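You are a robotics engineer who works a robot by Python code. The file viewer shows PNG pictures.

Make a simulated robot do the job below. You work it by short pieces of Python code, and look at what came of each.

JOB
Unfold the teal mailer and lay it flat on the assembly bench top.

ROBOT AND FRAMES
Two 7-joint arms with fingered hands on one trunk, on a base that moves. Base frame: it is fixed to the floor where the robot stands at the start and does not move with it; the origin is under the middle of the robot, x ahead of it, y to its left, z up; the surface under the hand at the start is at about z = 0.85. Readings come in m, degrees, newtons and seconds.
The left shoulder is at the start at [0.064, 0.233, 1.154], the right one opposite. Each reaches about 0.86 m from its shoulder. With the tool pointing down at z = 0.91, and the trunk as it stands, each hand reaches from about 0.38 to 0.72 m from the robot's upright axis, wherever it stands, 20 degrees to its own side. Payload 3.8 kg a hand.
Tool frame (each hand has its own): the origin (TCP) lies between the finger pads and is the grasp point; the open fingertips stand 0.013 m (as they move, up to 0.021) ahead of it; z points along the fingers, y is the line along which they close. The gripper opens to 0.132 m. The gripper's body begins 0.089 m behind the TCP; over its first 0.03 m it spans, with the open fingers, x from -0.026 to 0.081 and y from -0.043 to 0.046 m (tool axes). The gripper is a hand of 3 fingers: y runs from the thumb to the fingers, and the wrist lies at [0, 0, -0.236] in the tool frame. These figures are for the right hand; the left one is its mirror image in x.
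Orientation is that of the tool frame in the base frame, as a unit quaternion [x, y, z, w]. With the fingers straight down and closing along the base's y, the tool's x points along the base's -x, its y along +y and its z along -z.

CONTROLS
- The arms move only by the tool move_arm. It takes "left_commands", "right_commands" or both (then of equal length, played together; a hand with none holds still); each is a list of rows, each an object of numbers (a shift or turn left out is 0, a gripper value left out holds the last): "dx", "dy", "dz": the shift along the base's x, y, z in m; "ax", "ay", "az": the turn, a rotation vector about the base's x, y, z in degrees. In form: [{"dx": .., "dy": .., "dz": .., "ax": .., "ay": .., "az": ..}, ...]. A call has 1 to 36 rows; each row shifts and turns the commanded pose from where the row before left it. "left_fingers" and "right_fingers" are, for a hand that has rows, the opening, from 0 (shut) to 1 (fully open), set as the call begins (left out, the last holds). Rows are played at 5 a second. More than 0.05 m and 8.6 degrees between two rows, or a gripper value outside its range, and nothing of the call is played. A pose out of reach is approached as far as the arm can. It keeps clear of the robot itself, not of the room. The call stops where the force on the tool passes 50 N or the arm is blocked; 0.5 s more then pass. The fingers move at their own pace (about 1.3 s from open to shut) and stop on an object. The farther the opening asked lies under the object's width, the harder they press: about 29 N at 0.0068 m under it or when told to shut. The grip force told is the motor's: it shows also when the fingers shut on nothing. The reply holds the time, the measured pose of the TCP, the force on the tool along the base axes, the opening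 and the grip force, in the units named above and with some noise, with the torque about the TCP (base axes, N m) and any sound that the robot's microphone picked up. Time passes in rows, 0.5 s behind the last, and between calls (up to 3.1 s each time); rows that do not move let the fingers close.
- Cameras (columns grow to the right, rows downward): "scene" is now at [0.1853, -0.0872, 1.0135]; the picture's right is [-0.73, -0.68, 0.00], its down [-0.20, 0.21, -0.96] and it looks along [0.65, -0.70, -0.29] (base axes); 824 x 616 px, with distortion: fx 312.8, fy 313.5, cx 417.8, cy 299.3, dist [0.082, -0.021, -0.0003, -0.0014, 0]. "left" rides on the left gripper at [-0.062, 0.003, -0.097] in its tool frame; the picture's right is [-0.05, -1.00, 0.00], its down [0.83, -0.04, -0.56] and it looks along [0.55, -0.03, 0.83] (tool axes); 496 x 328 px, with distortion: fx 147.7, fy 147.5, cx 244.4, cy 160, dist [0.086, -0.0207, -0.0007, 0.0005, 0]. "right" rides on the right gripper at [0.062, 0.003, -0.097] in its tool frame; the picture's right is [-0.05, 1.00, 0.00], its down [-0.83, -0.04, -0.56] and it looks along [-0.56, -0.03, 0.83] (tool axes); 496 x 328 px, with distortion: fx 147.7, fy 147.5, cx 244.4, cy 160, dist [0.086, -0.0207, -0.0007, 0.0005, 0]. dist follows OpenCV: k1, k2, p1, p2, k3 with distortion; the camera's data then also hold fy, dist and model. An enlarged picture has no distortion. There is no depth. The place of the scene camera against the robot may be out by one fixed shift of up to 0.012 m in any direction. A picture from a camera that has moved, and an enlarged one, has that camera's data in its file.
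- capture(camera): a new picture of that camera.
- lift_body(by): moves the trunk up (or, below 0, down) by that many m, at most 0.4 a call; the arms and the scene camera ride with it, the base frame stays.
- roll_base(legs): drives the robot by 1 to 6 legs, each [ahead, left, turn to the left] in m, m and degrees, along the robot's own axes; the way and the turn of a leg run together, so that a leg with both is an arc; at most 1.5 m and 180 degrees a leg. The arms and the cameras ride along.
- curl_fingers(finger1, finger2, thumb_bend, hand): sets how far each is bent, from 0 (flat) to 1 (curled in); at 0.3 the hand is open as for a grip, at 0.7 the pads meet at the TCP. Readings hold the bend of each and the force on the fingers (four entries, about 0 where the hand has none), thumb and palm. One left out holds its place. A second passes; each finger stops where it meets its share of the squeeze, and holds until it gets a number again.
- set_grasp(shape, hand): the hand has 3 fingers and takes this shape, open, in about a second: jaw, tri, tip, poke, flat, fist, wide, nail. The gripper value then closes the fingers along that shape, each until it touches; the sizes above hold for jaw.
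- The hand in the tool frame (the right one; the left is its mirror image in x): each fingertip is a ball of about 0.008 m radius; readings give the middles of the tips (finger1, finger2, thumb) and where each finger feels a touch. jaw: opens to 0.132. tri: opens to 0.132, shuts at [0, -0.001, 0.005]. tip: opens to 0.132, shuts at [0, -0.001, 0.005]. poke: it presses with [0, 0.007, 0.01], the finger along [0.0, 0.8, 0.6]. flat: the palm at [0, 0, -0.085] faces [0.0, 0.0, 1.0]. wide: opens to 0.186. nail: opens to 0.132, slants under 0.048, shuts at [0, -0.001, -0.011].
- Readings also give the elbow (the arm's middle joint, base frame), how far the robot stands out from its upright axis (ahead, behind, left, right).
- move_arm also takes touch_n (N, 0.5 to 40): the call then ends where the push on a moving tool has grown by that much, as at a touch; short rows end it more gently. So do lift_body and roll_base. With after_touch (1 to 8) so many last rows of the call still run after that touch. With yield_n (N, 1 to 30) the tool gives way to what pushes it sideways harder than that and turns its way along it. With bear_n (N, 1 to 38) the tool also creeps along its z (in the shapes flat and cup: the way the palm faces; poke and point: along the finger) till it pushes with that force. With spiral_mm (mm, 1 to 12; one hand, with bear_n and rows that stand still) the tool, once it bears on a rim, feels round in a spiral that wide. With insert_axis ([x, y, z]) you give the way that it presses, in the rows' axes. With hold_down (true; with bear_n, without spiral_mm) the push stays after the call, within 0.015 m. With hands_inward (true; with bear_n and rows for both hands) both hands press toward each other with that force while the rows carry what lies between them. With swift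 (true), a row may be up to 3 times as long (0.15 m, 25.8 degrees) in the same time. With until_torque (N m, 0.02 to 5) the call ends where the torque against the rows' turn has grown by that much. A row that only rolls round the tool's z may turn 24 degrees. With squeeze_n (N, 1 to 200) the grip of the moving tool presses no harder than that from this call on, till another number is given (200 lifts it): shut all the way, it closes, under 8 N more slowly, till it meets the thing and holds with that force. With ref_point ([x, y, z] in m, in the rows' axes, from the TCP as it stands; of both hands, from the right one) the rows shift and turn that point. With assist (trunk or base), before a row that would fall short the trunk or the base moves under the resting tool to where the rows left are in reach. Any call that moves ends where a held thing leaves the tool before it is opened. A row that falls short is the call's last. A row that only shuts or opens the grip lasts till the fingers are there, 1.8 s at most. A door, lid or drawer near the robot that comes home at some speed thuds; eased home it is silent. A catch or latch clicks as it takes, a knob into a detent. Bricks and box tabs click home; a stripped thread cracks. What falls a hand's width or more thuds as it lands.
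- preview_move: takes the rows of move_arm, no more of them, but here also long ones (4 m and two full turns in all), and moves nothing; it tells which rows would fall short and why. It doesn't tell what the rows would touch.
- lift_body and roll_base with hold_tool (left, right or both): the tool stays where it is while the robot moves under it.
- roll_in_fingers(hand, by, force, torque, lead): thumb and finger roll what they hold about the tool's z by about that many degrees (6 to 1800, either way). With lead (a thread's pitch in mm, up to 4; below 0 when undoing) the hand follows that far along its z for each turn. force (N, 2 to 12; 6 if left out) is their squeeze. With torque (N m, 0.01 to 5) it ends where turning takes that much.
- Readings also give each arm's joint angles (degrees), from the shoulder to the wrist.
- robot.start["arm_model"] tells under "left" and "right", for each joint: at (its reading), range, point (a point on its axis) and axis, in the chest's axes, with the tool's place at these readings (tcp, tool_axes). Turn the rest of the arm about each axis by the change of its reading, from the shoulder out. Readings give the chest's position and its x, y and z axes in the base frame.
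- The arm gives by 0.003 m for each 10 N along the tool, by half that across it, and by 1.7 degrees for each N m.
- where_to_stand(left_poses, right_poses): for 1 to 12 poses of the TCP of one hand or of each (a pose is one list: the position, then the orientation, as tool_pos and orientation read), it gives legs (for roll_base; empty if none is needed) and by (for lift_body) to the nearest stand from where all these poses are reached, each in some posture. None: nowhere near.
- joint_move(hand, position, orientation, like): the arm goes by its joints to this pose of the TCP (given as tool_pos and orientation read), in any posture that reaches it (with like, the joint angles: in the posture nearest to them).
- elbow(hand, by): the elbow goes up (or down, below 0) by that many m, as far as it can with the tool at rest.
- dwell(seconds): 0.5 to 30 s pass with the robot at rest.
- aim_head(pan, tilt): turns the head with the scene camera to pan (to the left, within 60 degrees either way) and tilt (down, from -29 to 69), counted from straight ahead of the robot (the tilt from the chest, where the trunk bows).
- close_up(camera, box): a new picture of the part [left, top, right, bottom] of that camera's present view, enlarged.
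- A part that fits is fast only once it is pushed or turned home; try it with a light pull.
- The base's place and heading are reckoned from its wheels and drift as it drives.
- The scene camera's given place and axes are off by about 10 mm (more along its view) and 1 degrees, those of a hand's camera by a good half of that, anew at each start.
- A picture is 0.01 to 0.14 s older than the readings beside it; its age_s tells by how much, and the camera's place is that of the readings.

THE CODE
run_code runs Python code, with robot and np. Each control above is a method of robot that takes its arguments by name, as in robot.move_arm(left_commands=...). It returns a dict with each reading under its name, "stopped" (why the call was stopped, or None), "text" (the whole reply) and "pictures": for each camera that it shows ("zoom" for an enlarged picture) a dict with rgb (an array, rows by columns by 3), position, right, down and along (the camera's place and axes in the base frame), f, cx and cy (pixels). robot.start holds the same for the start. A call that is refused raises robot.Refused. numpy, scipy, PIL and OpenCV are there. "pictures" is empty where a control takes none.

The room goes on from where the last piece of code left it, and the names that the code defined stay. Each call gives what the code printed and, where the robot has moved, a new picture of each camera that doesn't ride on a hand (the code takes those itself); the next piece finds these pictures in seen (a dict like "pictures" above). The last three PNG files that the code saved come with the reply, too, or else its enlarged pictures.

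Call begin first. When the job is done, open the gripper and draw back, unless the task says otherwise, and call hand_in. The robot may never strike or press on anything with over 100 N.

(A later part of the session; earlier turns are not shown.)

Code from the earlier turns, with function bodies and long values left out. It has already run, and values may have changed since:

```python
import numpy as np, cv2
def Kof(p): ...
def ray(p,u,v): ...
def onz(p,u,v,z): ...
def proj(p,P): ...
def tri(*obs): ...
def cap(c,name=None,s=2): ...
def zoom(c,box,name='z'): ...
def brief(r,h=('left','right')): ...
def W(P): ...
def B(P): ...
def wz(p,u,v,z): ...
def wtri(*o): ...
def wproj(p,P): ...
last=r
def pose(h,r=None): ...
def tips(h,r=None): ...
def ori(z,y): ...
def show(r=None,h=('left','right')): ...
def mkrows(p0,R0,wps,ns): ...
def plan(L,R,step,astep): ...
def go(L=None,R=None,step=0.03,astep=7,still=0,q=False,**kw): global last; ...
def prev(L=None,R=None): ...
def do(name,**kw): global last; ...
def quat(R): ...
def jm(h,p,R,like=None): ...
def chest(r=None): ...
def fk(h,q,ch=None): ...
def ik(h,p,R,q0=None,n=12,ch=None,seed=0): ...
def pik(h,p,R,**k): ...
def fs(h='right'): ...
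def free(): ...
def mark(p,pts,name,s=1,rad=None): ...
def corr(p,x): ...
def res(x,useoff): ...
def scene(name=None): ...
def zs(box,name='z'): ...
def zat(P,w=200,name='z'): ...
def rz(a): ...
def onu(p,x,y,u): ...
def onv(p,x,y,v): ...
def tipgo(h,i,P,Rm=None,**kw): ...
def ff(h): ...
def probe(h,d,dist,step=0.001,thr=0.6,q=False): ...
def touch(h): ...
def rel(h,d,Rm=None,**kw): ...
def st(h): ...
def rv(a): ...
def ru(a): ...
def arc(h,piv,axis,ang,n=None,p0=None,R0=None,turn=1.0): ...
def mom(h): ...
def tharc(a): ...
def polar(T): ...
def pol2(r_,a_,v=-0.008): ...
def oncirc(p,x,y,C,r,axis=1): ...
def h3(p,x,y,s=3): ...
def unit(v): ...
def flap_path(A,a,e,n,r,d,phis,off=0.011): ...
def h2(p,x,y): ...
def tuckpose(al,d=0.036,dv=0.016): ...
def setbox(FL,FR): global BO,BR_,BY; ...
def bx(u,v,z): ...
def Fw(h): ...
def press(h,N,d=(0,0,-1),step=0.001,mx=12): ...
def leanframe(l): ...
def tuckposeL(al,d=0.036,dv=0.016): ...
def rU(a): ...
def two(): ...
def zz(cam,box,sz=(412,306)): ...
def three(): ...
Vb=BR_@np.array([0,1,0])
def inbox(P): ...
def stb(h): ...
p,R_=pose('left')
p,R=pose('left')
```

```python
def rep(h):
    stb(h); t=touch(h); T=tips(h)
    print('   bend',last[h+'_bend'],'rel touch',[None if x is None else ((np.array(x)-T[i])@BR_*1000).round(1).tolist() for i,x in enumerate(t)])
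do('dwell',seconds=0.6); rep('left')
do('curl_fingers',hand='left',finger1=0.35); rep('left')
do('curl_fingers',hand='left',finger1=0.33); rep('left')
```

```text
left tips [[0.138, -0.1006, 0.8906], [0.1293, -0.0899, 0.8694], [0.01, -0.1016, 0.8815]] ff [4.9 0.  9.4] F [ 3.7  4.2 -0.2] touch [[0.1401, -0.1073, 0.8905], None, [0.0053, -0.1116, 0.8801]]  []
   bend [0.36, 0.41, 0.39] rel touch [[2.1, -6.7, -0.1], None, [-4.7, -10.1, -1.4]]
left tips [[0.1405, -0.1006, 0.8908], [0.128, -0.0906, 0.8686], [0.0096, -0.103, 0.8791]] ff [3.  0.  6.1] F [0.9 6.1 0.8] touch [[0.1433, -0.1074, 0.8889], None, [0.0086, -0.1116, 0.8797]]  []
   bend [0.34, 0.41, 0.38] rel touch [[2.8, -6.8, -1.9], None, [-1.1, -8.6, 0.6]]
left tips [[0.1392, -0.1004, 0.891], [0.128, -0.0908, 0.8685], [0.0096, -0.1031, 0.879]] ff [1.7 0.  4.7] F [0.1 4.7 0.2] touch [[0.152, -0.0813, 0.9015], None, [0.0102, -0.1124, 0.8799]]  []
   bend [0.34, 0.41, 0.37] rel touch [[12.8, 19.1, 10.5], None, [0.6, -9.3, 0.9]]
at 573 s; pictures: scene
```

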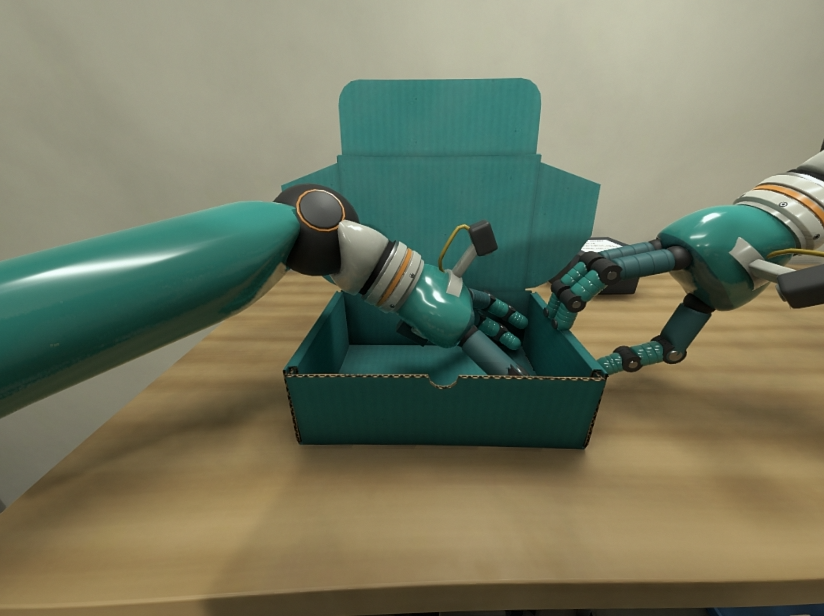

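```python
do('curl_fingers',hand='left',finger1=0.40); rep('left')
do('curl_fingers',hand='left',thumb_bend=0.35); rep('left')
do('curl_fingers',hand='left',thumb_bend=0.33); rep('left')
do('curl_fingers',hand='left',thumb_bend=0.31); rep('left')
b=zoom('left',[290,115,390,195],'zb')
```

```text
left tips [[0.1383, -0.1011, 0.8905], [0.1293, -0.0909, 0.8691], [0.0102, -0.1031, 0.8798]] ff [6.8 0.  3.9] F [1.6 4.8 0.4] touch [[0.1437, -0.109, 0.8888], None, [0.0092, -0.1122, 0.8804]]  []
   bend [0.35, 0.41, 0.38] rel touch [[5.3, -7.9, -1.7], None, [-1.0, -9.0, 0.6]]
left tips [[0.139, -0.1012, 0.8912], [0.1288, -0.091, 0.8691], [0.009, -0.1041, 0.879]] ff [4.8 0.  4.5] F [2.  5.1 0.9] touch [[0.1514, -0.0822, 0.9017], None, [0.0092, -0.1121, 0.8797]]  []
   bend [0.35, 0.41, 0.36] rel touch [[12.3, 19.0, 10.5], None, [0.2, -8.0, 0.7]]
left tips [[0.1397, -0.1004, 0.8914], [0.1279, -0.0905, 0.8696], [0.0087, -0.104, 0.8792]] ff [5.5 0.  7.3] F [1.5 5.8 1.1] touch [[0.1505, -0.0819, 0.9023], None, [0.0091, -0.1112, 0.8791]]  []
   bend [0.35, 0.41, 0.34] rel touch [[10.8, 18.5, 10.9], None, [0.4, -7.1, -0.1]]
left tips [[0.1393, -0.1001, 0.8916], [0.1281, -0.09, 0.8697], [0.0078, -0.1066, 0.8771]] ff [9.  0.  7.2] F [1.  7.3 1.6] touch [[0.1497, -0.0815, 0.9016], None, [0.0068, -0.1118, 0.8787]]  []
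   bend [0.35, 0.41, 0.29] rel touch [[10.4, 18.7, 10.0], None, [-1.0, -5.2, 1.6]]
at 577 s; pictures: scene, zb.png
```

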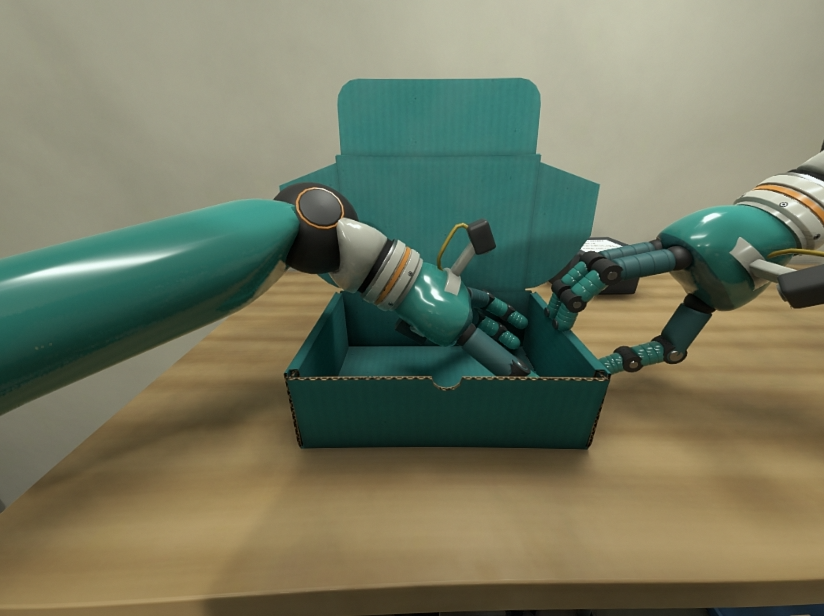

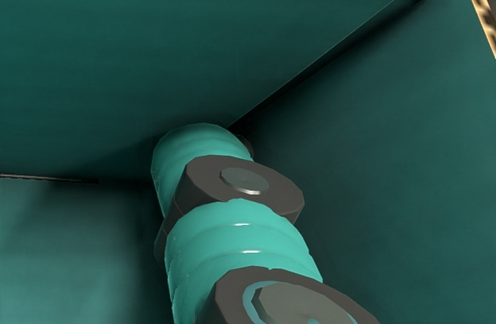

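```python
b=zoom('left',[320,130,365,165],'zb')
z1=zs([270,420,330,465],'z1'); z2=zs([560,420,620,465],'z2')
```

```text
at 577 s; pictures: zb.png, z1.png, z2.png
```

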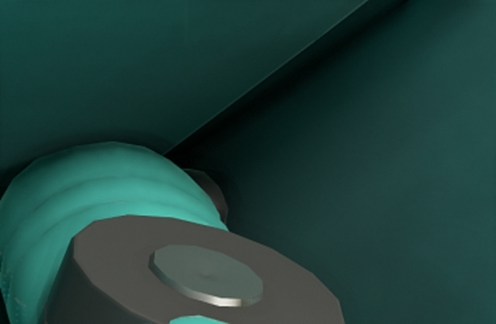

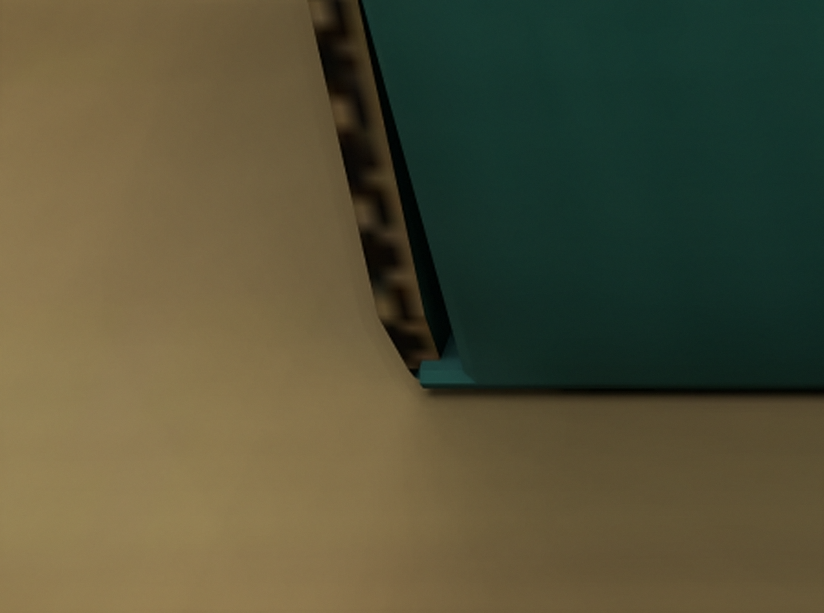

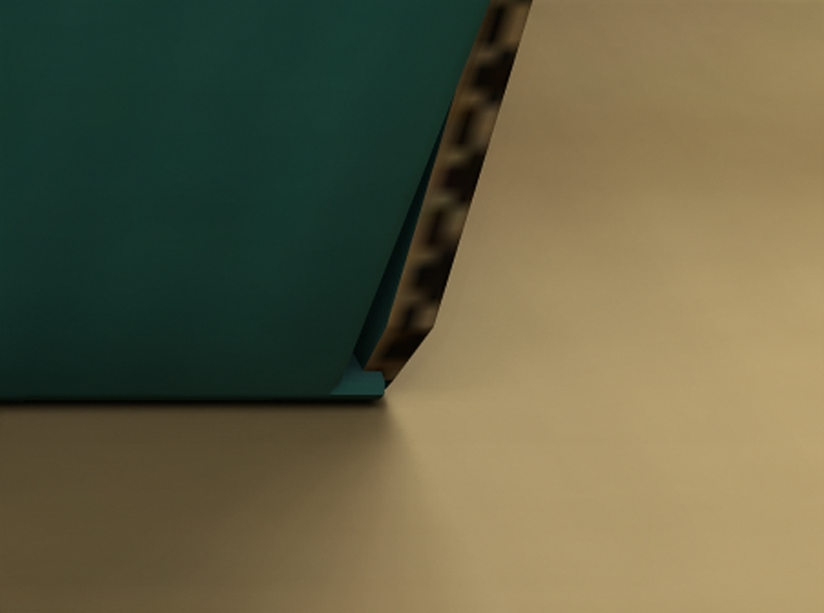

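```python
setbox(wz(z1,418,392,.85),wz(z2,388,402,.85))
rep('left');stb('right')
for b_ in (0.33,0.36,0.39):
    do('curl_fingers',hand='left',thumb_bend=b_); rep('left')
b=zoom('left',[300,120,375,175],'zb')
```

```text
box [ 0.4653 -0.0161  0.85  ] -0.3 0.2313
left tips [[0.1414, -0.101, 0.8916], [0.1306, -0.0905, 0.8697], [0.0098, -0.1022, 0.8771]] ff [9.  0.  7.2] F [1.3 7.3 1.6] touch [[0.1525, -0.0828, 0.9016], None, [0.0085, -0.1074, 0.8787]]  []
   bend [0.35, 0.41, 0.29] rel touch [[11.1, 18.2, 10.0], None, [-1.2, -5.2, 1.6]]
right tips [[0.0646, -0.1104, 0.9323], [0.0893, -0.1111, 0.9324], [0.0753, -0.1641, 0.878]] ff [11.2  6.   0. ] F [-1.3 -3.4 16.9] touch [[0.0653, -0.1108, 0.9266], [0.0884, -0.1112, 0.9266], None]  []
left tips [[0.1412, -0.1007, 0.8918], [0.1298, -0.0916, 0.8686], [0.01, -0.102, 0.8778]] ff [4.3 0.1 4.2] F [1.3 5.1 0.7] touch [[0.1439, -0.1101, 0.89], None, [0.0099, -0.1082, 0.8782]]  []
   bend [0.35, 0.41, 0.36] rel touch [[2.8, -9.4, -1.8], None, [-0.1, -6.1, 0.4]]
left tips [[0.1409, -0.1009, 0.8918], [0.1296, -0.0918, 0.8686], [0.012, -0.1007, 0.8788]] ff [2.9 0.  4.2] F [1.3 3.9 0.4] touch [[0.1446, -0.1094, 0.8908], None, [0.0106, -0.1083, 0.8787]]  []
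   bend [0.34, 0.41, 0.37] rel touch [[3.7, -8.5, -1.0], None, [-1.4, -7.6, -0.1]]
left tips [[0.1408, -0.1007, 0.8922], [0.1296, -0.0915, 0.869], [0.0134, -0.1001, 0.8787]] ff [2.6 0.  6.3] F [0.1 3.4 0.7] touch [[0.1441, -0.1103, 0.8901], None, [0.0095, -0.1086, 0.8786]]  []
   bend [0.34, 0.41, 0.37] rel touch [[3.3, -9.6, -2.1], None, [-3.8, -8.4, -0.1]]
at 581 s; pictures: scene, zb.png
```

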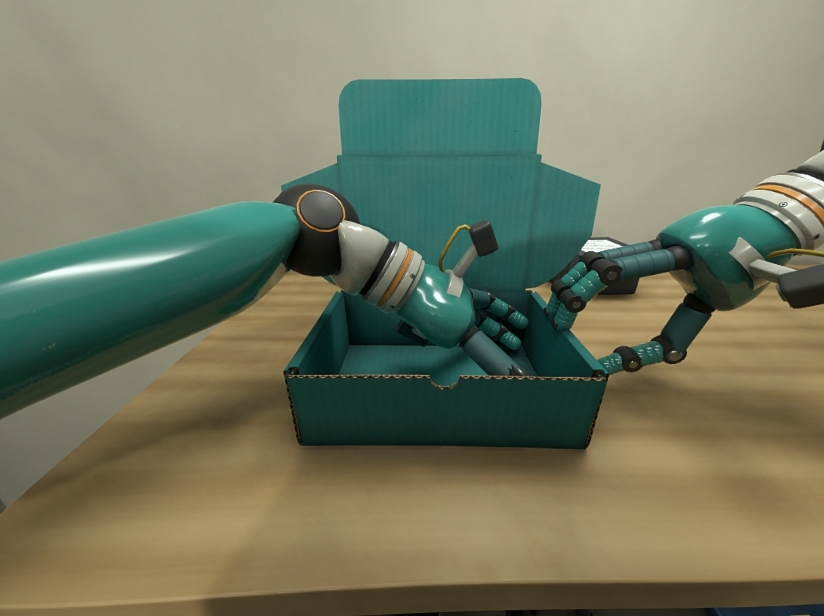

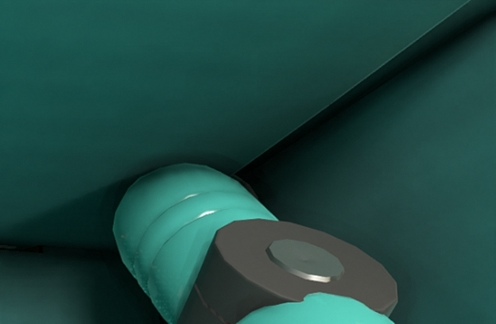

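```python
last=robot.move_arm(left_commands=[dict(dx=0.)],squeeze_n=200)
rep('left')
do('curl_fingers',hand='left',finger1=0.40,thumb_bend=0.41); rep('left')
do('curl_fingers',hand='left',finger1=0.45,thumb_bend=0.45); rep('left'); print(last['text'][-900:])
a=zoom('left',[120,100,220,180],'za'); b=zoom('left',[290,115,390,195],'zb')
```

```text
left tips [[0.1405, -0.1028, 0.8919], [0.1309, -0.0926, 0.8689], [0.0115, -0.099, 0.8802]] ff [12.1  0.  40.6] F [-1.   4.3  0.2] touch [[0.1542, -0.0853, 0.9018], None, [0.0001, -0.0817, 0.8904]]  []
   bend [0.35, 0.41, 0.4] rel touch [[13.7, 17.5, 9.9], None, [-11.4, 17.3, 10.2]]
left tips [[0.1405, -0.1029, 0.8911], [0.1268, -0.0917, 0.8691], [0.0121, -0.0995, 0.8791]] ff [ 9.3  0.  14. ] F [-2.1  5.2  0.2] touch [[0.1431, -0.1098, 0.8904], None, [0.0073, -0.1101, 0.8792]]  []
   bend [0.33, 0.41, 0.38] rel touch [[2.6, -6.9, -0.7], None, [-4.8, -10.6, 0.1]]
left tips [[0.1403, -0.1038, 0.8905], [0.1302, -0.0924, 0.8696], [0.0127, -0.0993, 0.8809]] ff [ 7.9  0.  13.6] F [-1.8  5.2  0. ] touch [[0.1437, -0.111, 0.8911], None, [0.0073, -0.1104, 0.8809]]  []
   bend [0.35, 0.41, 0.39] rel touch [[3.4, -7.2, 0.6], None, [-5.4, -11.1, -0.0]]
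3252, -0.6012, 0.9076]
right_orientation: [0.211, 0.895, 0.381, 0.095]
right_wrist_force: [-2.8, -2.8, 17.6]
right_mean force: [-1.32, -2.0, 16.68]
right_moment: [0.49, -0.24, 0.05]
right_grip_width: 0.0591
right_grip_force: 0.0
right_shape: jaw
right_bend: [0.52, 0.52, 0.52]
right_finger forces: [10.2, 6.7, 0.0, 0.1, 0.0, 0.1]
right_fingertips: [[0.0125, 0.038, 0.0052], [-0.0117, 0.0383, 0.0056], [0.0002, -0.0381, 0.0041]]
right_touch: [[0.0122, 0.0342, 0.0097], [-0.0108, 0.0338, 0.0091], -]
right_joint angles: [48.6, 60.8, -41.8, 94.9, 109.4, -62.7, -60.1]
right_elbow: [-0.0495, -0.7916, 1.0756]
trunk travel left (down, up): [-0.478, 0.004]
robot x, y, heading: [-0.0427, -0.2655, -24.1]
stands out: [0.55, 0.28, 0.38, 0.559]
chest position: [-0.054, -0.2604, 1.1807]
chest axes: [[0.9033, -0.4059, -0.1385], [0.4099, 0.9122, -0.0002], [0.1264, -0.0566, 0.9904]]
head pan, tilt: [0.1, 24.9]
at 583 s; pictures: scene, za.png, zb.png
```

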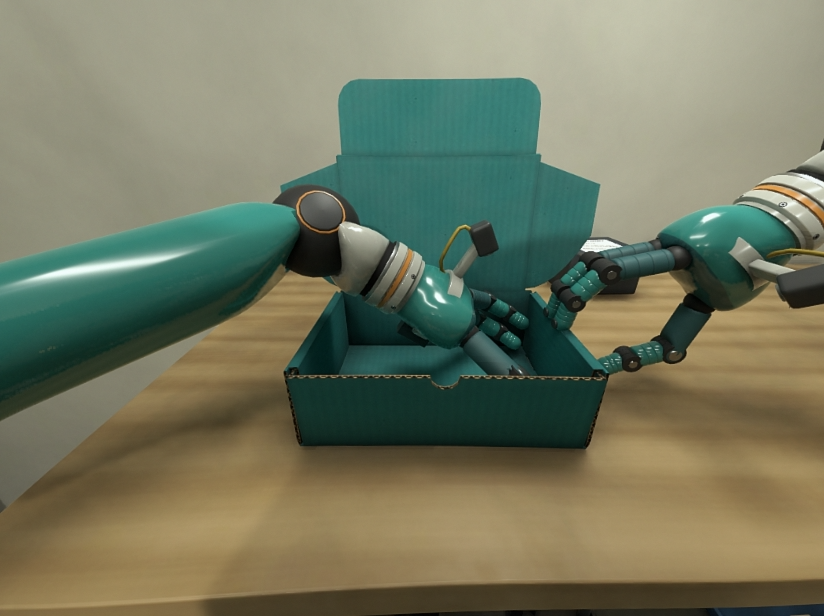

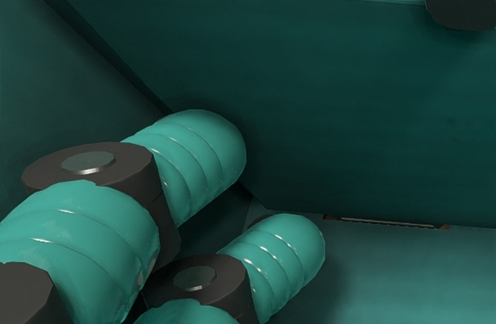

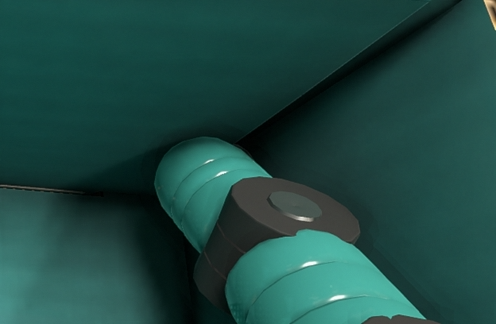

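```python
p0,R0=pose('left')
for i in range(1,9):
    go(L=(p0+BR_[:,1]*0.001*i,R0),still=2,q=True); rep('left')
    if last['stopped']: break
a=zoom('left',[120,100,390,260],'za')
```

```text
left tips [[0.1403, -0.1038, 0.8904], [0.1302, -0.0924, 0.8695], [0.0127, -0.0993, 0.8808]] ff [ 8.1  0.  13.6] F [ 0.5  3.5 -0.3] touch [[0.1438, -0.1102, 0.8916], None, [0.0068, -0.11, 0.8793]]  []
   bend [0.35, 0.41, 0.39] rel touch [[3.5, -6.4, 1.2], None, [-5.9, -10.7, -1.5]]
left tips [[0.1404, -0.1037, 0.8905], [0.1304, -0.0924, 0.8696], [0.0128, -0.099, 0.8809]] ff [ 7.8  0.  13.2] F [-0.9 -1.2  0.2] touch [[0.1441, -0.1113, 0.8913], None, [0.0068, -0.1099, 0.8795]]  []
   bend [0.35, 0.41, 0.39] rel touch [[3.7, -7.6, 0.8], None, [-6.0, -10.9, -1.4]]
left tips [[0.1409, -0.1021, 0.8906], [0.1308, -0.0907, 0.8697], [0.0133, -0.0974, 0.881]] ff [ 6.8  0.  13.8] F [-0.2 -3.   0.2] touch [[0.1443, -0.1098, 0.8907], None, [0.0073, -0.1079, 0.8801]]  []
   bend [0.35, 0.41, 0.39] rel touch [[3.4, -7.7, 0.1], None, [-6.0, -10.5, -0.9]]
left tips [[0.1393, -0.101, 0.8904], [0.1292, -0.0896, 0.8696], [0.0116, -0.0965, 0.8807]] ff [ 6.4  0.1 18. ] F [ 1.9 -5.6  0.3] touch [[0.1436, -0.109, 0.8898], None, [0.005, -0.1074, 0.8797]]  []
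   bend [0.35, 0.41, 0.39] rel touch [[4.4, -8.0, -0.6], None, [-6.6, -10.9, -1.0]]
left tips [[0.1404, -0.0998, 0.8904], [0.1303, -0.0885, 0.8695], [0.0127, -0.0953, 0.8808]] ff [ 5.7  0.1 17.4] F [ 0.7 -7.2 -0.1] touch [[0.146, -0.1078, 0.8903], None, [0.0065, -0.1069, 0.8795]]  []
   bend [0.35, 0.41, 0.39] rel touch [[5.6, -8.0, -0.1], None, [-6.2, -11.6, -1.3]]
left tips [[0.1305, -0.0967, 0.89], [0.1298, -0.0841, 0.8686], [0.0124, -0.0908, 0.8807]] ff [ 1.6  0.  15.9] F [ 0.1 -5.4 -0.1] touch [[0.1349, -0.1048, 0.888], None, [0.0063, -0.1021, 0.8798]]  []
   bend [0.41, 0.41, 0.4] rel touch [[4.4, -8.0, -2.0], None, [-6.1, -11.3, -0.9]]
left tips [[0.1178, -0.0966, 0.8932], [0.1312, -0.0844, 0.8715], [0.0218, -0.0918, 0.8824]] ff [0.1 0.  0.1] F [-0.5 -1.6 -0.7] touch None stopped in row 3 (left hand): the held thing left the tool; the commanded pose is now the measured one []
Traceback (most recent call last):
  File "code107", line 4, in <module>
    go(L=(p0+BR_[:,1]*0.001*i,R0),still=2,q=True); rep('left')
                                                   ~~~^^^^^^^^
  File "code102", line 4, in rep
    print('   bend',last[h+'_bend'],'rel touch',[None if x is None else ((np.array(x)-T[i])@BR_*1000).round(1).tolist() for i,x in enumerate(t)])
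                                                                                                                                   ~~~~~~~~~^^^
TypeError: 'NoneType' object is not iterable
at 590 s; pictures: scene
```

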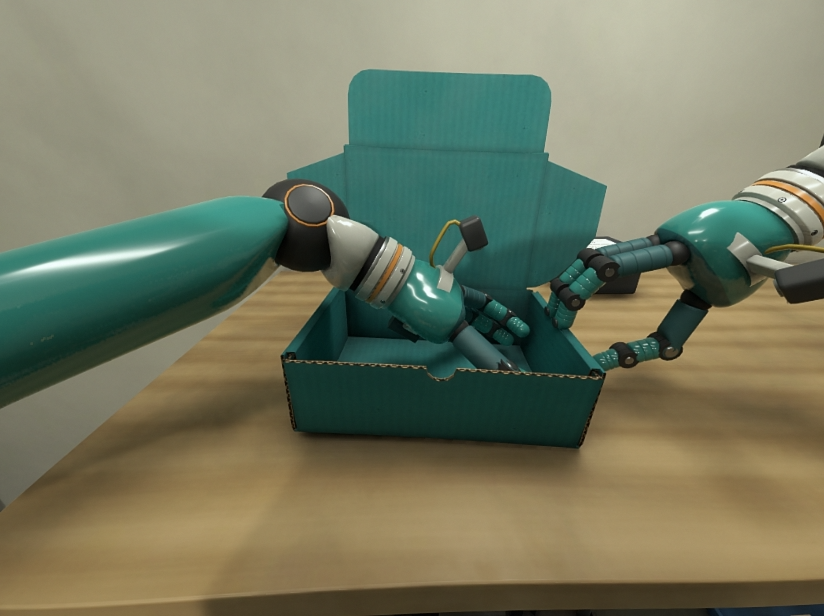

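```python
def rep(h):
    stb(h); t=touch(h); T=tips(h)
    print('   bend',last[h+'_bend'],'rel touch',None if t is None else [None if x is None else ((np.array(x)-T[i])@BR_*1000).round(1).tolist() for i,x in enumerate(t)])
print(last['text'][:600])
stb('right')
pl=cap('left','l0',2); pr=cap('right','r0',2)
a=zoom('left',[150,110,350,220],'za')
```

```text
clock: 590.3
left_tool_pos: [0.347, -0.5519, 0.8851]
left_orientation: [0.734, 0.486, -0.396, 0.262]
left_wrist_force: [0.0, 0.2, 0.0]
left_mean force: [-1.15, -1.23, -0.69]
left_moment: [-0.01, 0.02, 0.01]
left_grip_width: 0.0825
left_grip_force: 0.1
left_shape: fingers
left_bend: [0.49, 0.41, 0.43]
left_finger forces: [0.1, 0.0, 0.1, 0.0, 0.1, 0.1]
left_fingertips: [[-0.0124, 0.0422, 0.0041], [0.0122, 0.0559, 0.0061], [0.0006, -0.0537, 0.004]]
left_joint angles: [51.0, 23.0, -39.8, 85.2, 83.1, -58.5, 43.8]
left_elbow: [0.3232, -0.0899, 0.9731]
right_tool_pos: [0.3272, -0.5993, 0.9112]
right_
right tips [[0.0649, -0.1118, 0.9318], [0.0901, -0.1138, 0.9317], [0.0763, -0.1617, 0.8805]] ff [4.8 2.6 0. ] F [-0.1  1.6 16.2] touch [[0.0667, -0.1123, 0.9264], [0.0887, -0.1139, 0.9261], None] stopped in row 3 (left hand): the held thing left the tool; the commanded pose is now the measured one []
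at 590 s; pictures: l0.png, r0.png, za.png
```

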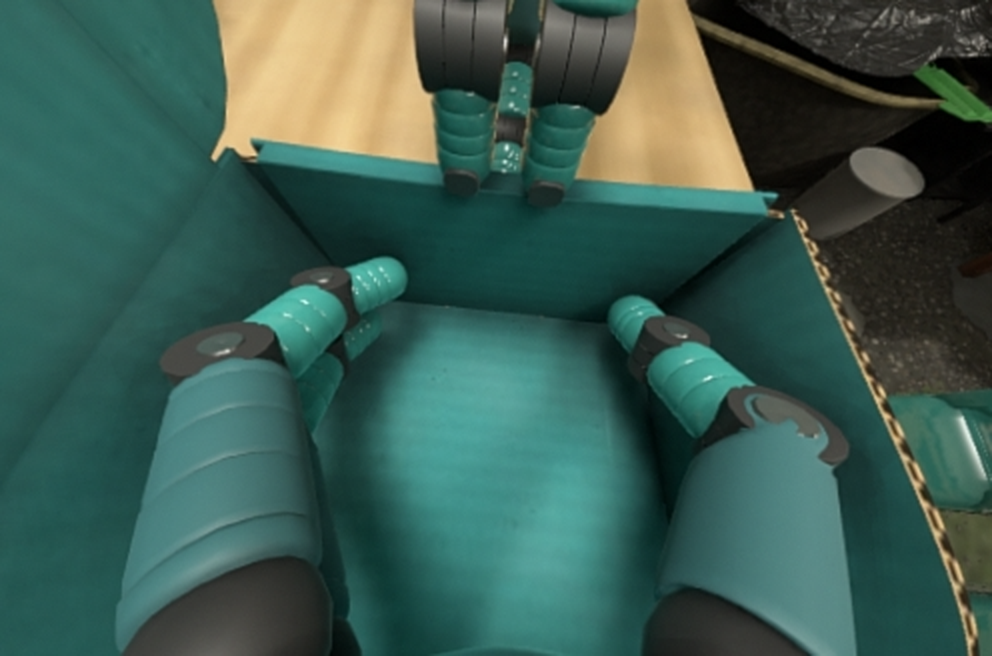

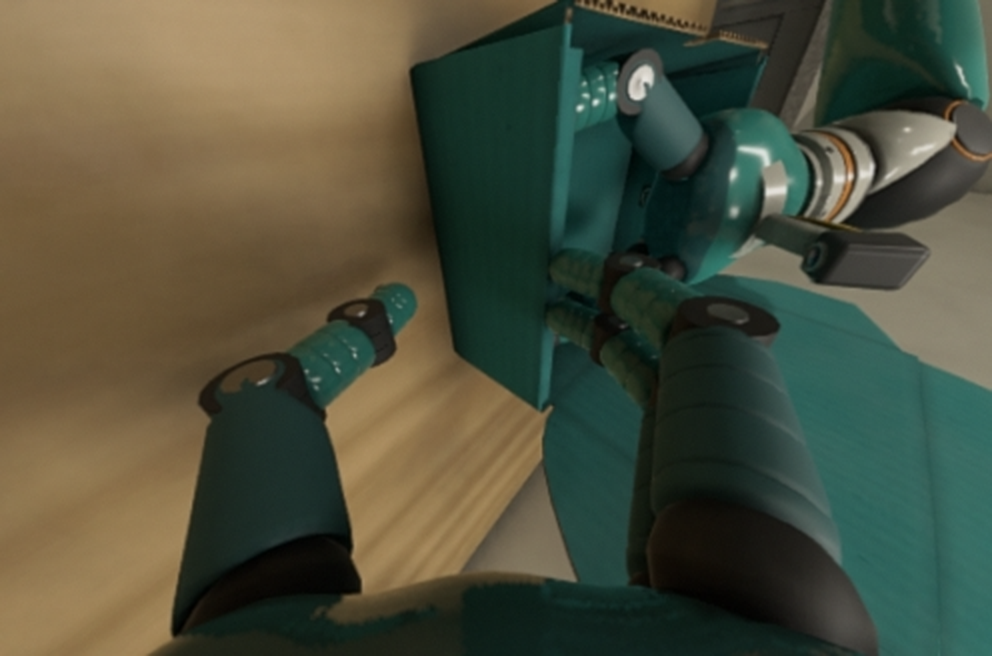

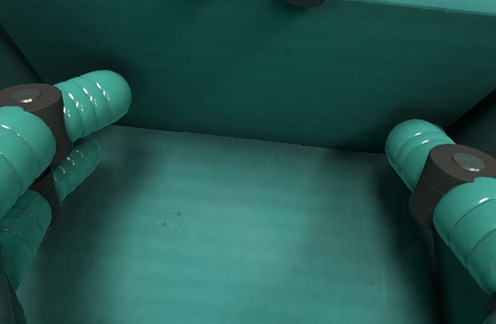

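```python
rel('left',BR_[:,1]*0.012,still=1,q=True); rep('left')
rel('right',[0,0,0.004],still=2,q=True); stb('right')
rel('right',[0,0,0.004],still=2,q=True); stb('right')
rel('right',[0,0,0.012],still=2,q=True); stb('right')
z1=zs([260,410,340,470],'z1'); z2=zs([550,410,630,470],'z2')
a=zoom('left',[150,110,350,220],'za')
```

```text
left tips [[0.1188, -0.0833, 0.8943], [0.1322, -0.0712, 0.8726], [0.0227, -0.0784, 0.8836]] ff [0. 0. 0.] F [ 0.  -0.5  0.5] touch None  []
   bend [0.49, 0.41, 0.43] rel touch None
right tips [[0.0672, -0.1109, 0.9345], [0.0901, -0.1109, 0.936], [0.0767, -0.1629, 0.8815]] ff [0. 0. 0.] F [-0.   0.   0.4] touch None  []
right tips [[0.0671, -0.1102, 0.9367], [0.0906, -0.1106, 0.9382], [0.0772, -0.1625, 0.8837]] ff [0. 0. 0.] F [0.1 0.1 0.2] touch None  []
right tips [[0.0664, -0.1106, 0.9512], [0.0899, -0.111, 0.9526], [0.0764, -0.163, 0.8982]] ff [0.1 0.  0. ] F [ 0.1 -0.  -0.2] touch None  []
at 594 s; pictures: scene, z1.png, z2.png, za.png
```

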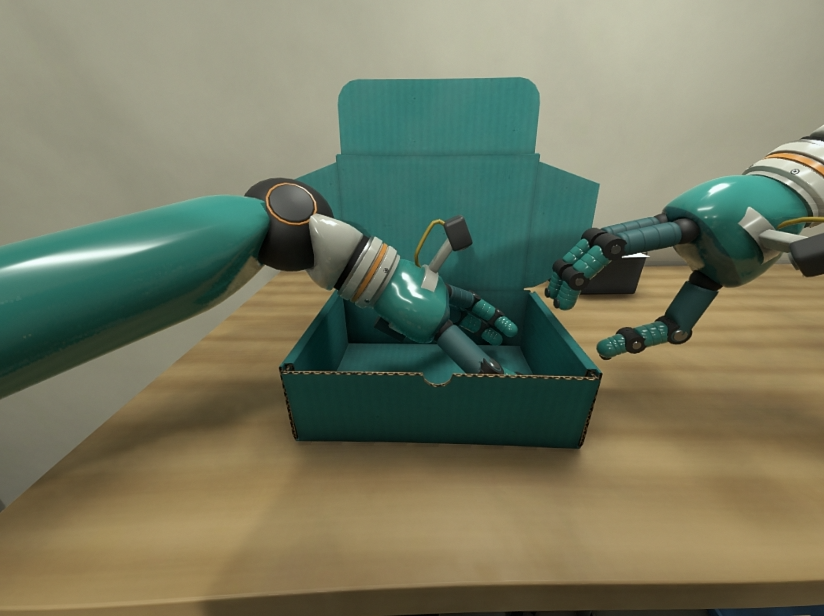

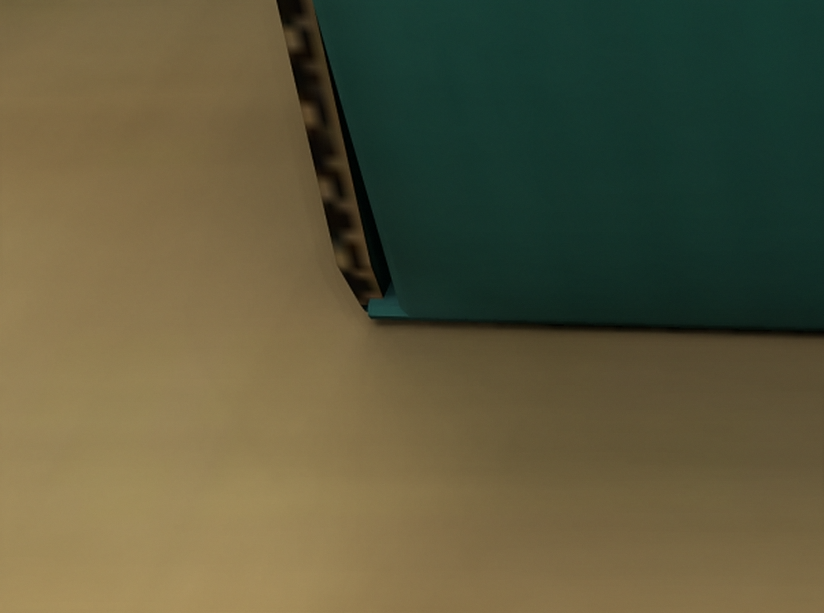

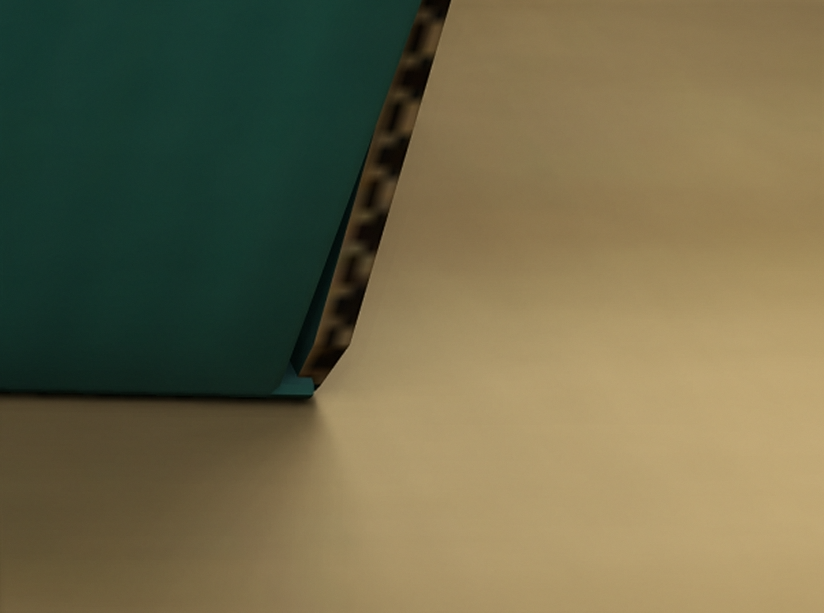

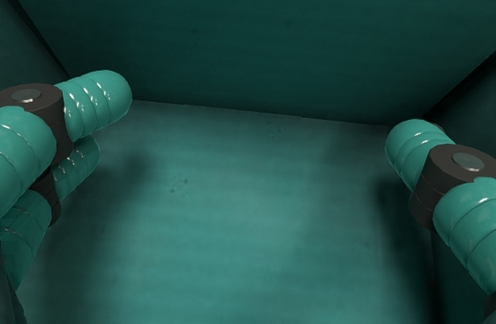

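```python
setbox(wz(z1,366,321,.85),wz(z2,316,399,.85))
for x,y in ((135,101),(200,106),(260,111),(330,119),(385,125)):
    print(inbox(wz(a,x,y,0.853)))
pl=cap('left','l0',2)
b=zoom('left',[185,130,265,170],'zb')
c=zoom('left',[245,130,325,170],'zc')
```

```text
box [ 0.4696 -0.0103  0.85  ] -2.0 0.2313
[[ 0.1168 -0.1066  0.853 ]]
[[ 0.09   -0.1072  0.853 ]]
[[ 0.0652 -0.1076  0.853 ]]
[[ 0.036 -0.107  0.853]]
[[ 0.0132 -0.1067  0.853 ]]
at 594 s; pictures: l0.png, zb.png, zc.png
```

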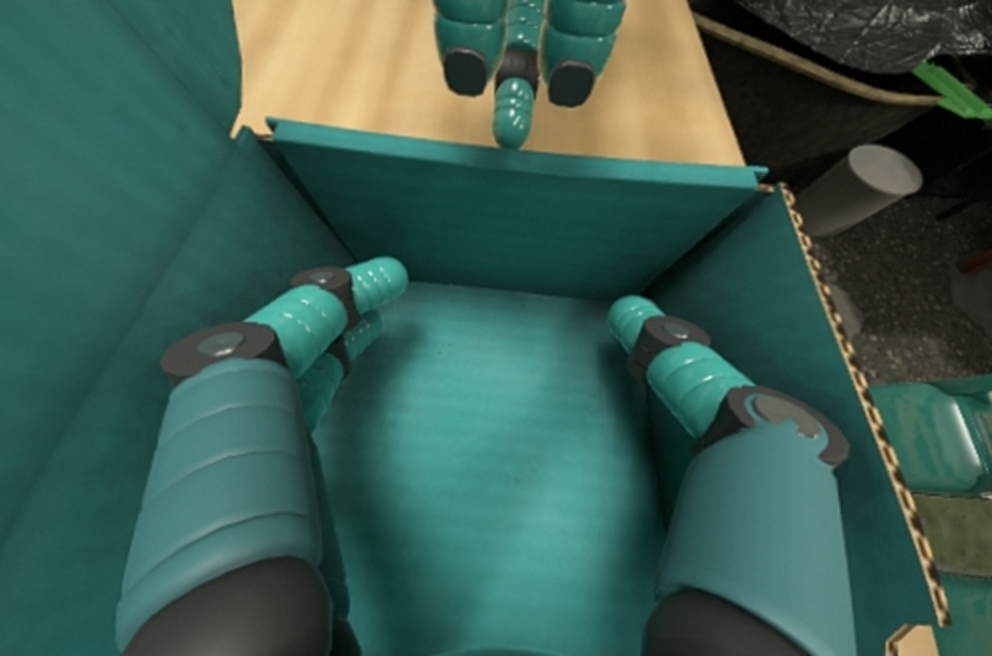

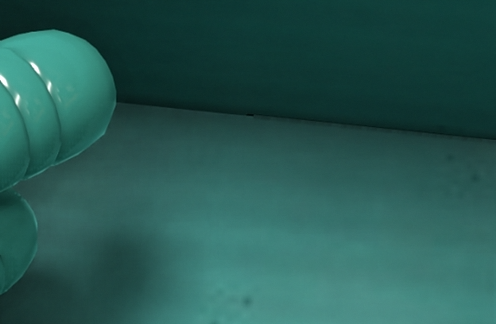

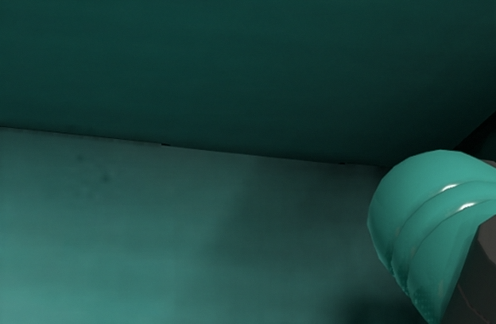

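```python
rel('left',BR_[:,1]*0.012+np.array([0,0,0.008]),q=True)
P=bx(0.075,-0.112,0.9375)
p,R=pose('right'); T=tips('right'); mid=(T[0]+T[1])/2
RPr=BR_@ori([0,.7,-.7],[0,.7,.7])
go(R=(p+P-mid,RPr),still=1,q=True); stb('right')
press('right',20); stb('right')
p0,R0=pose('right')
for i in range(1,7):
    go(R=(p0+BR_[:,1]*0.001*i+np.array([0,0,-0.003]),R0),still=1,q=True); stb('right')
```

```text
right tips [[0.0634, -0.1114, 0.9356], [0.0869, -0.1108, 0.9368], [0.0752, -0.1643, 0.8835]] ff [0.  0.  0.1] F [-0.8 -0.6  0.8] touch None  []
right tips [[0.5288, -0.1235, 0.9318], [0.5519, -0.1233, 0.9331], [0.5383, -0.1767, 0.8781]] ff [5.9 5.9 0.1] F [-0.4 -0.7 11.8] touch [[0.5286, -0.1244, 0.9276], [0.5522, -0.1234, 0.926], None]  []
right tips [[0.0631, -0.1111, 0.9318], [0.0862, -0.1101, 0.9331], [0.0746, -0.1639, 0.8781]] ff [5.9 5.9 0.1] F [-0.4 -0.7 11.8] touch [[0.063, -0.112, 0.9276], [0.0866, -0.1102, 0.926], None]  []
right tips [[0.0634, -0.1078, 0.9313], [0.087, -0.1081, 0.9315], [0.0754, -0.162, 0.8764]] ff [7.5 7.3 0. ] F [-1.6 -0.3 16. ] touch [[0.0638, -0.1101, 0.9264], [0.0864, -0.1097, 0.9259], None]  []
right tips [[0.0634, -0.108, 0.9327], [0.0869, -0.1073, 0.9321], [0.0751, -0.1628, 0.8769]] ff [8.1 7.9 0. ] F [-0.  -1.8 17.6] touch [[0.0626, -0.109, 0.928], [0.0861, -0.1093, 0.9274], None]  []
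right tips [[0.0614, -0.108, 0.9174], [0.0862, -0.1085, 0.9172], [0.0733, -0.162, 0.8647]] ff [0.  0.  0.1] F [ 0.6 -0.6  0.2] touch None  []
right tips [[0.0608, -0.1068, 0.9293], [0.0856, -0.1071, 0.9293], [0.0736, -0.1594, 0.8754]] ff [0.  0.1 0. ] F [-0.2  0.4  0. ] touch None  []
right tips [[0.0617, -0.1077, 0.9291], [0.0865, -0.1081, 0.9292], [0.0742, -0.1603, 0.8751]] ff [0.1 0.  0.1] F [0.1 0.3 0.4] touch None  []
right tips [[0.0643, -0.1026, 0.9288], [0.0891, -0.1031, 0.9287], [0.0766, -0.1553, 0.8748]] ff [0. 0. 0.] F [ 0.2 -0.4 -0.6] touch None  []
at 610 s; pictures: scene
```

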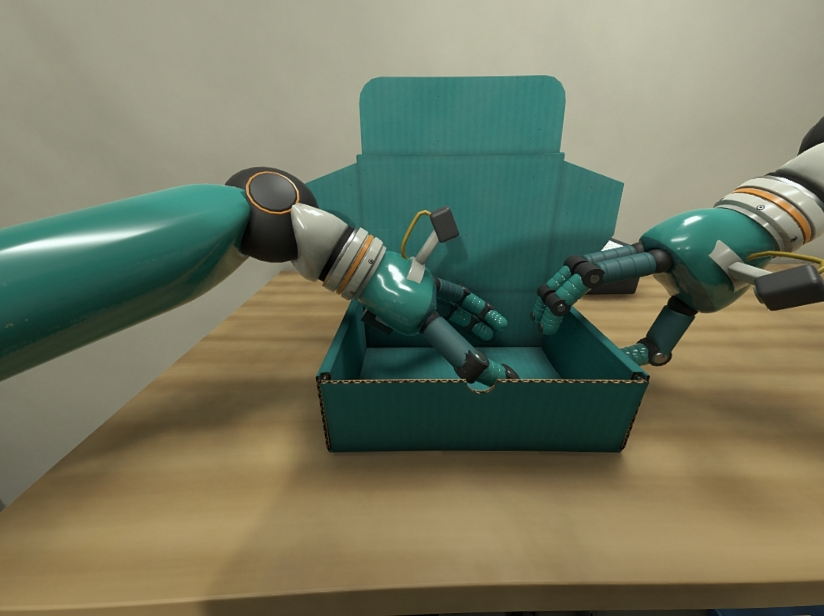

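```python
z1=zs([295,420,375,480],'z1'); z2=zs([585,420,665,480],'z2')
pl=cap('left','l0',2)
```

```text
at 610 s; pictures: z1.png, z2.png, l0.png
```

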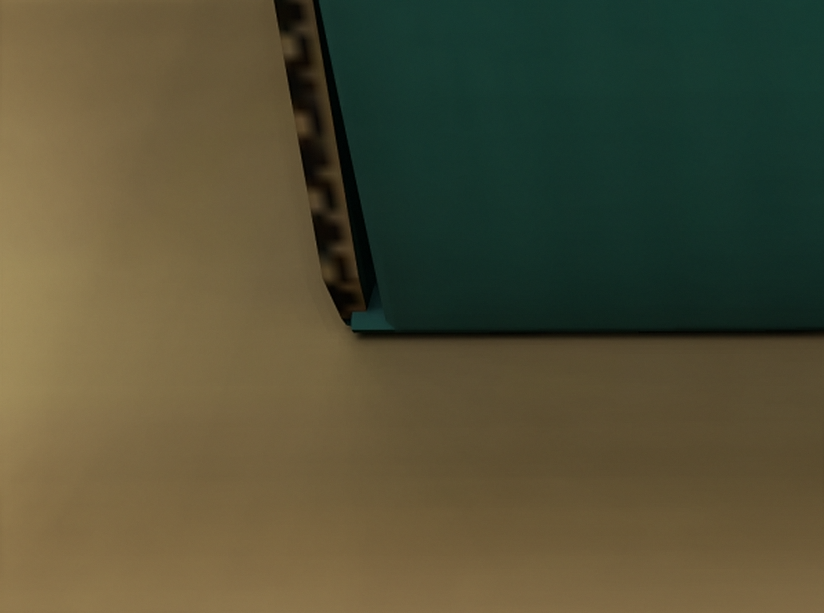

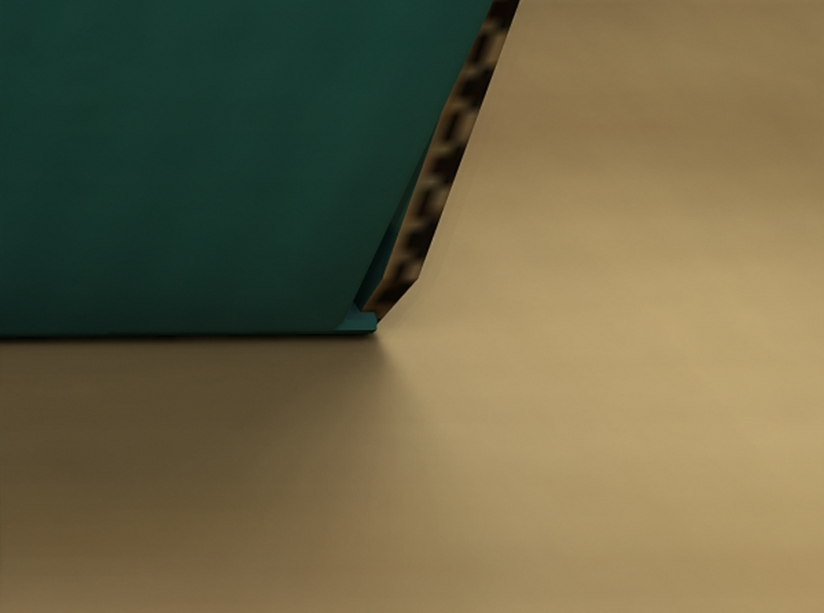

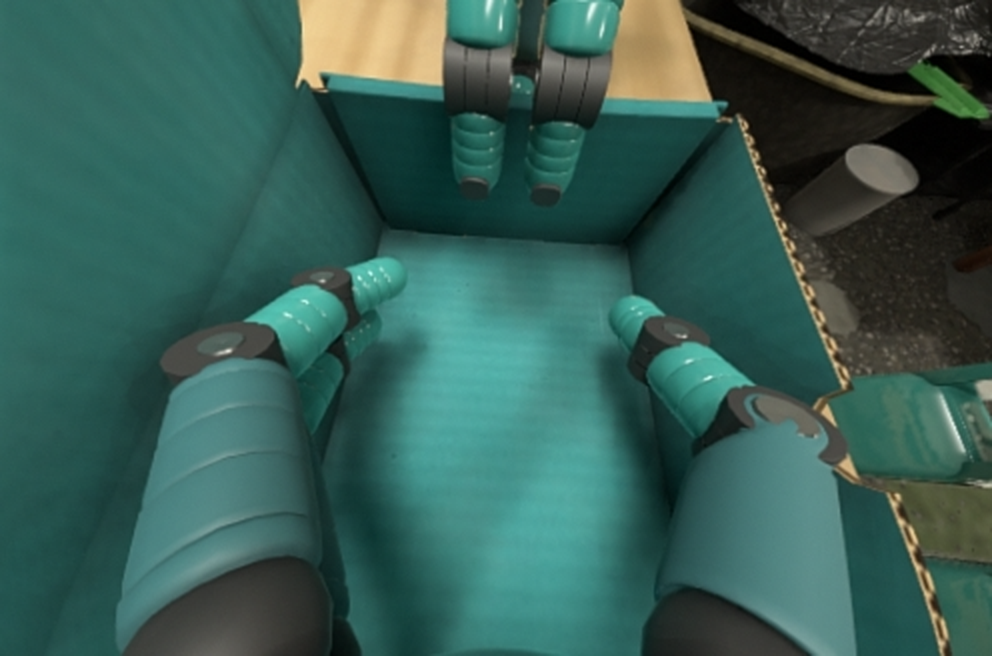

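```python
setbox(wz(z1,349,335,.85),wz(z2,379,333,.85))
rel('right',[0,-0.03,0.05],q=True)
rel('left',[0,0.02,0.09],q=True)
do('set_grasp',shape='tip',hand='left'); print(last['left_fingertips'],last['left_bend'])
for o in (0.85,0.7):
    last=robot.move_arm(left_commands=[dict(dx=0.)]*3,left_fingers=o); print(o,last['left_fingertips'],last['left_bend'])
pl=cap('left','l0',2)
```

```text
box [ 0.4626 -0.0406  0.85  ] 0.3 0.2316
[[-0.0127, 0.073, 0.0051], [0.0112, 0.0734, 0.0055], [0.0003, -0.0743, 0.004]] [0.3, 0.3, 0.32]
0.85 [[-0.0128, 0.0623, 0.006], [0.0119, 0.0617, 0.0058], [0.0005, -0.0637, 0.0053]] [0.37, 0.37, 0.37]
0.7 [[-0.0121, 0.0546, 0.0047], [0.0123, 0.0538, 0.0052], [-0.0002, -0.0553, 0.0039]] [0.42, 0.42, 0.43]
at 616 s; pictures: scene, l0.png
```

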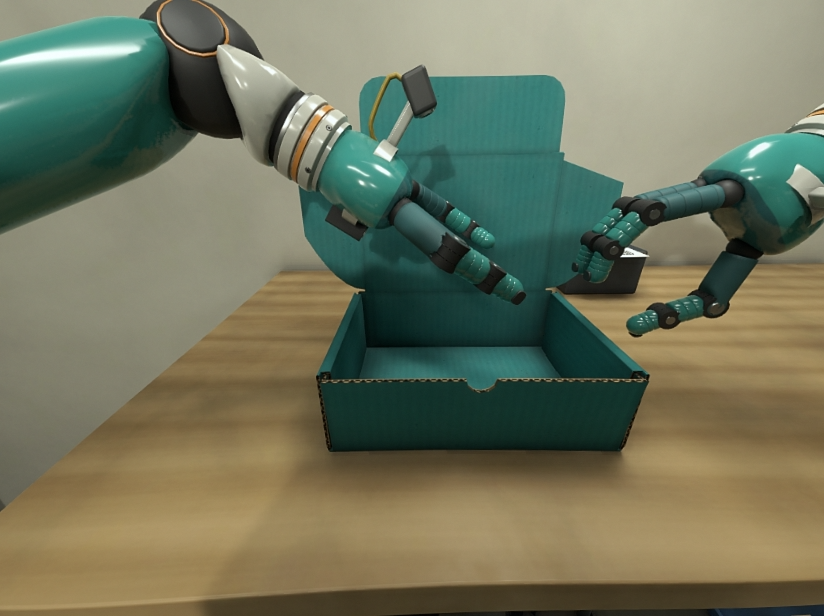

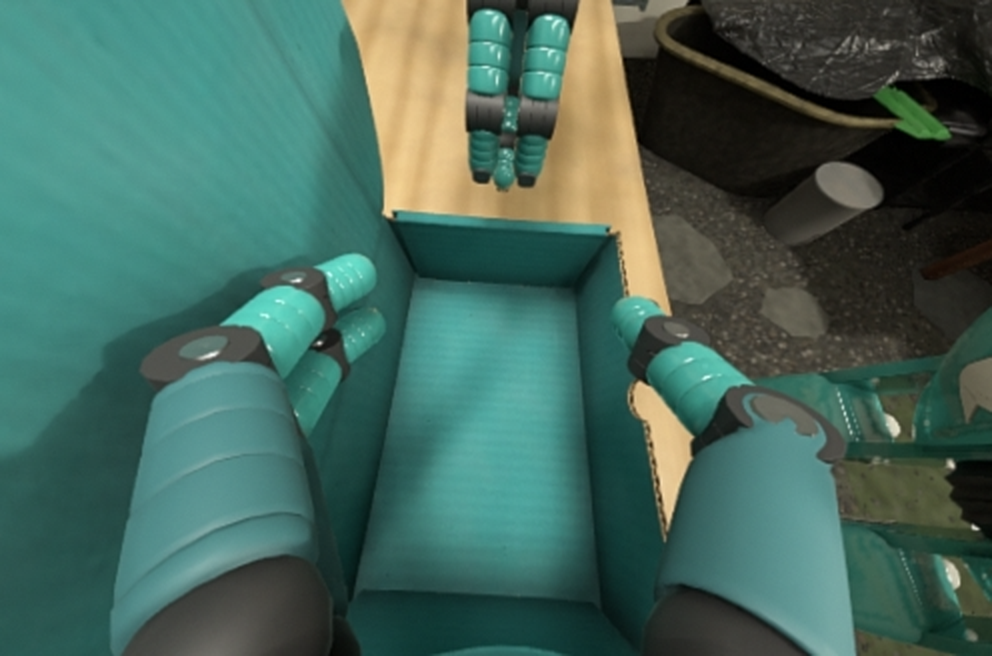

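```python
z1=zs([470,255,550,315],'z1'); z2=zs([560,230,680,345],'z2'); z3=zs([250,60,470,260],'z3')
print(tips('left'),pose('left'))
```

```text
[[ 0.5966 -0.0679  0.99  ]
 [ 0.5955 -0.055   0.9693]
 [ 0.4866 -0.0634  0.9806]] (array([ 0.5418, -0.0587,  0.9825]), array([[-0.0138,  0.9997,  0.0198],
       [ 0.5501,  0.0241, -0.8348],
       [-0.835 , -0.0006, -0.5503]]))
at 616 s; pictures: z1.png, z2.png, z3.png
```

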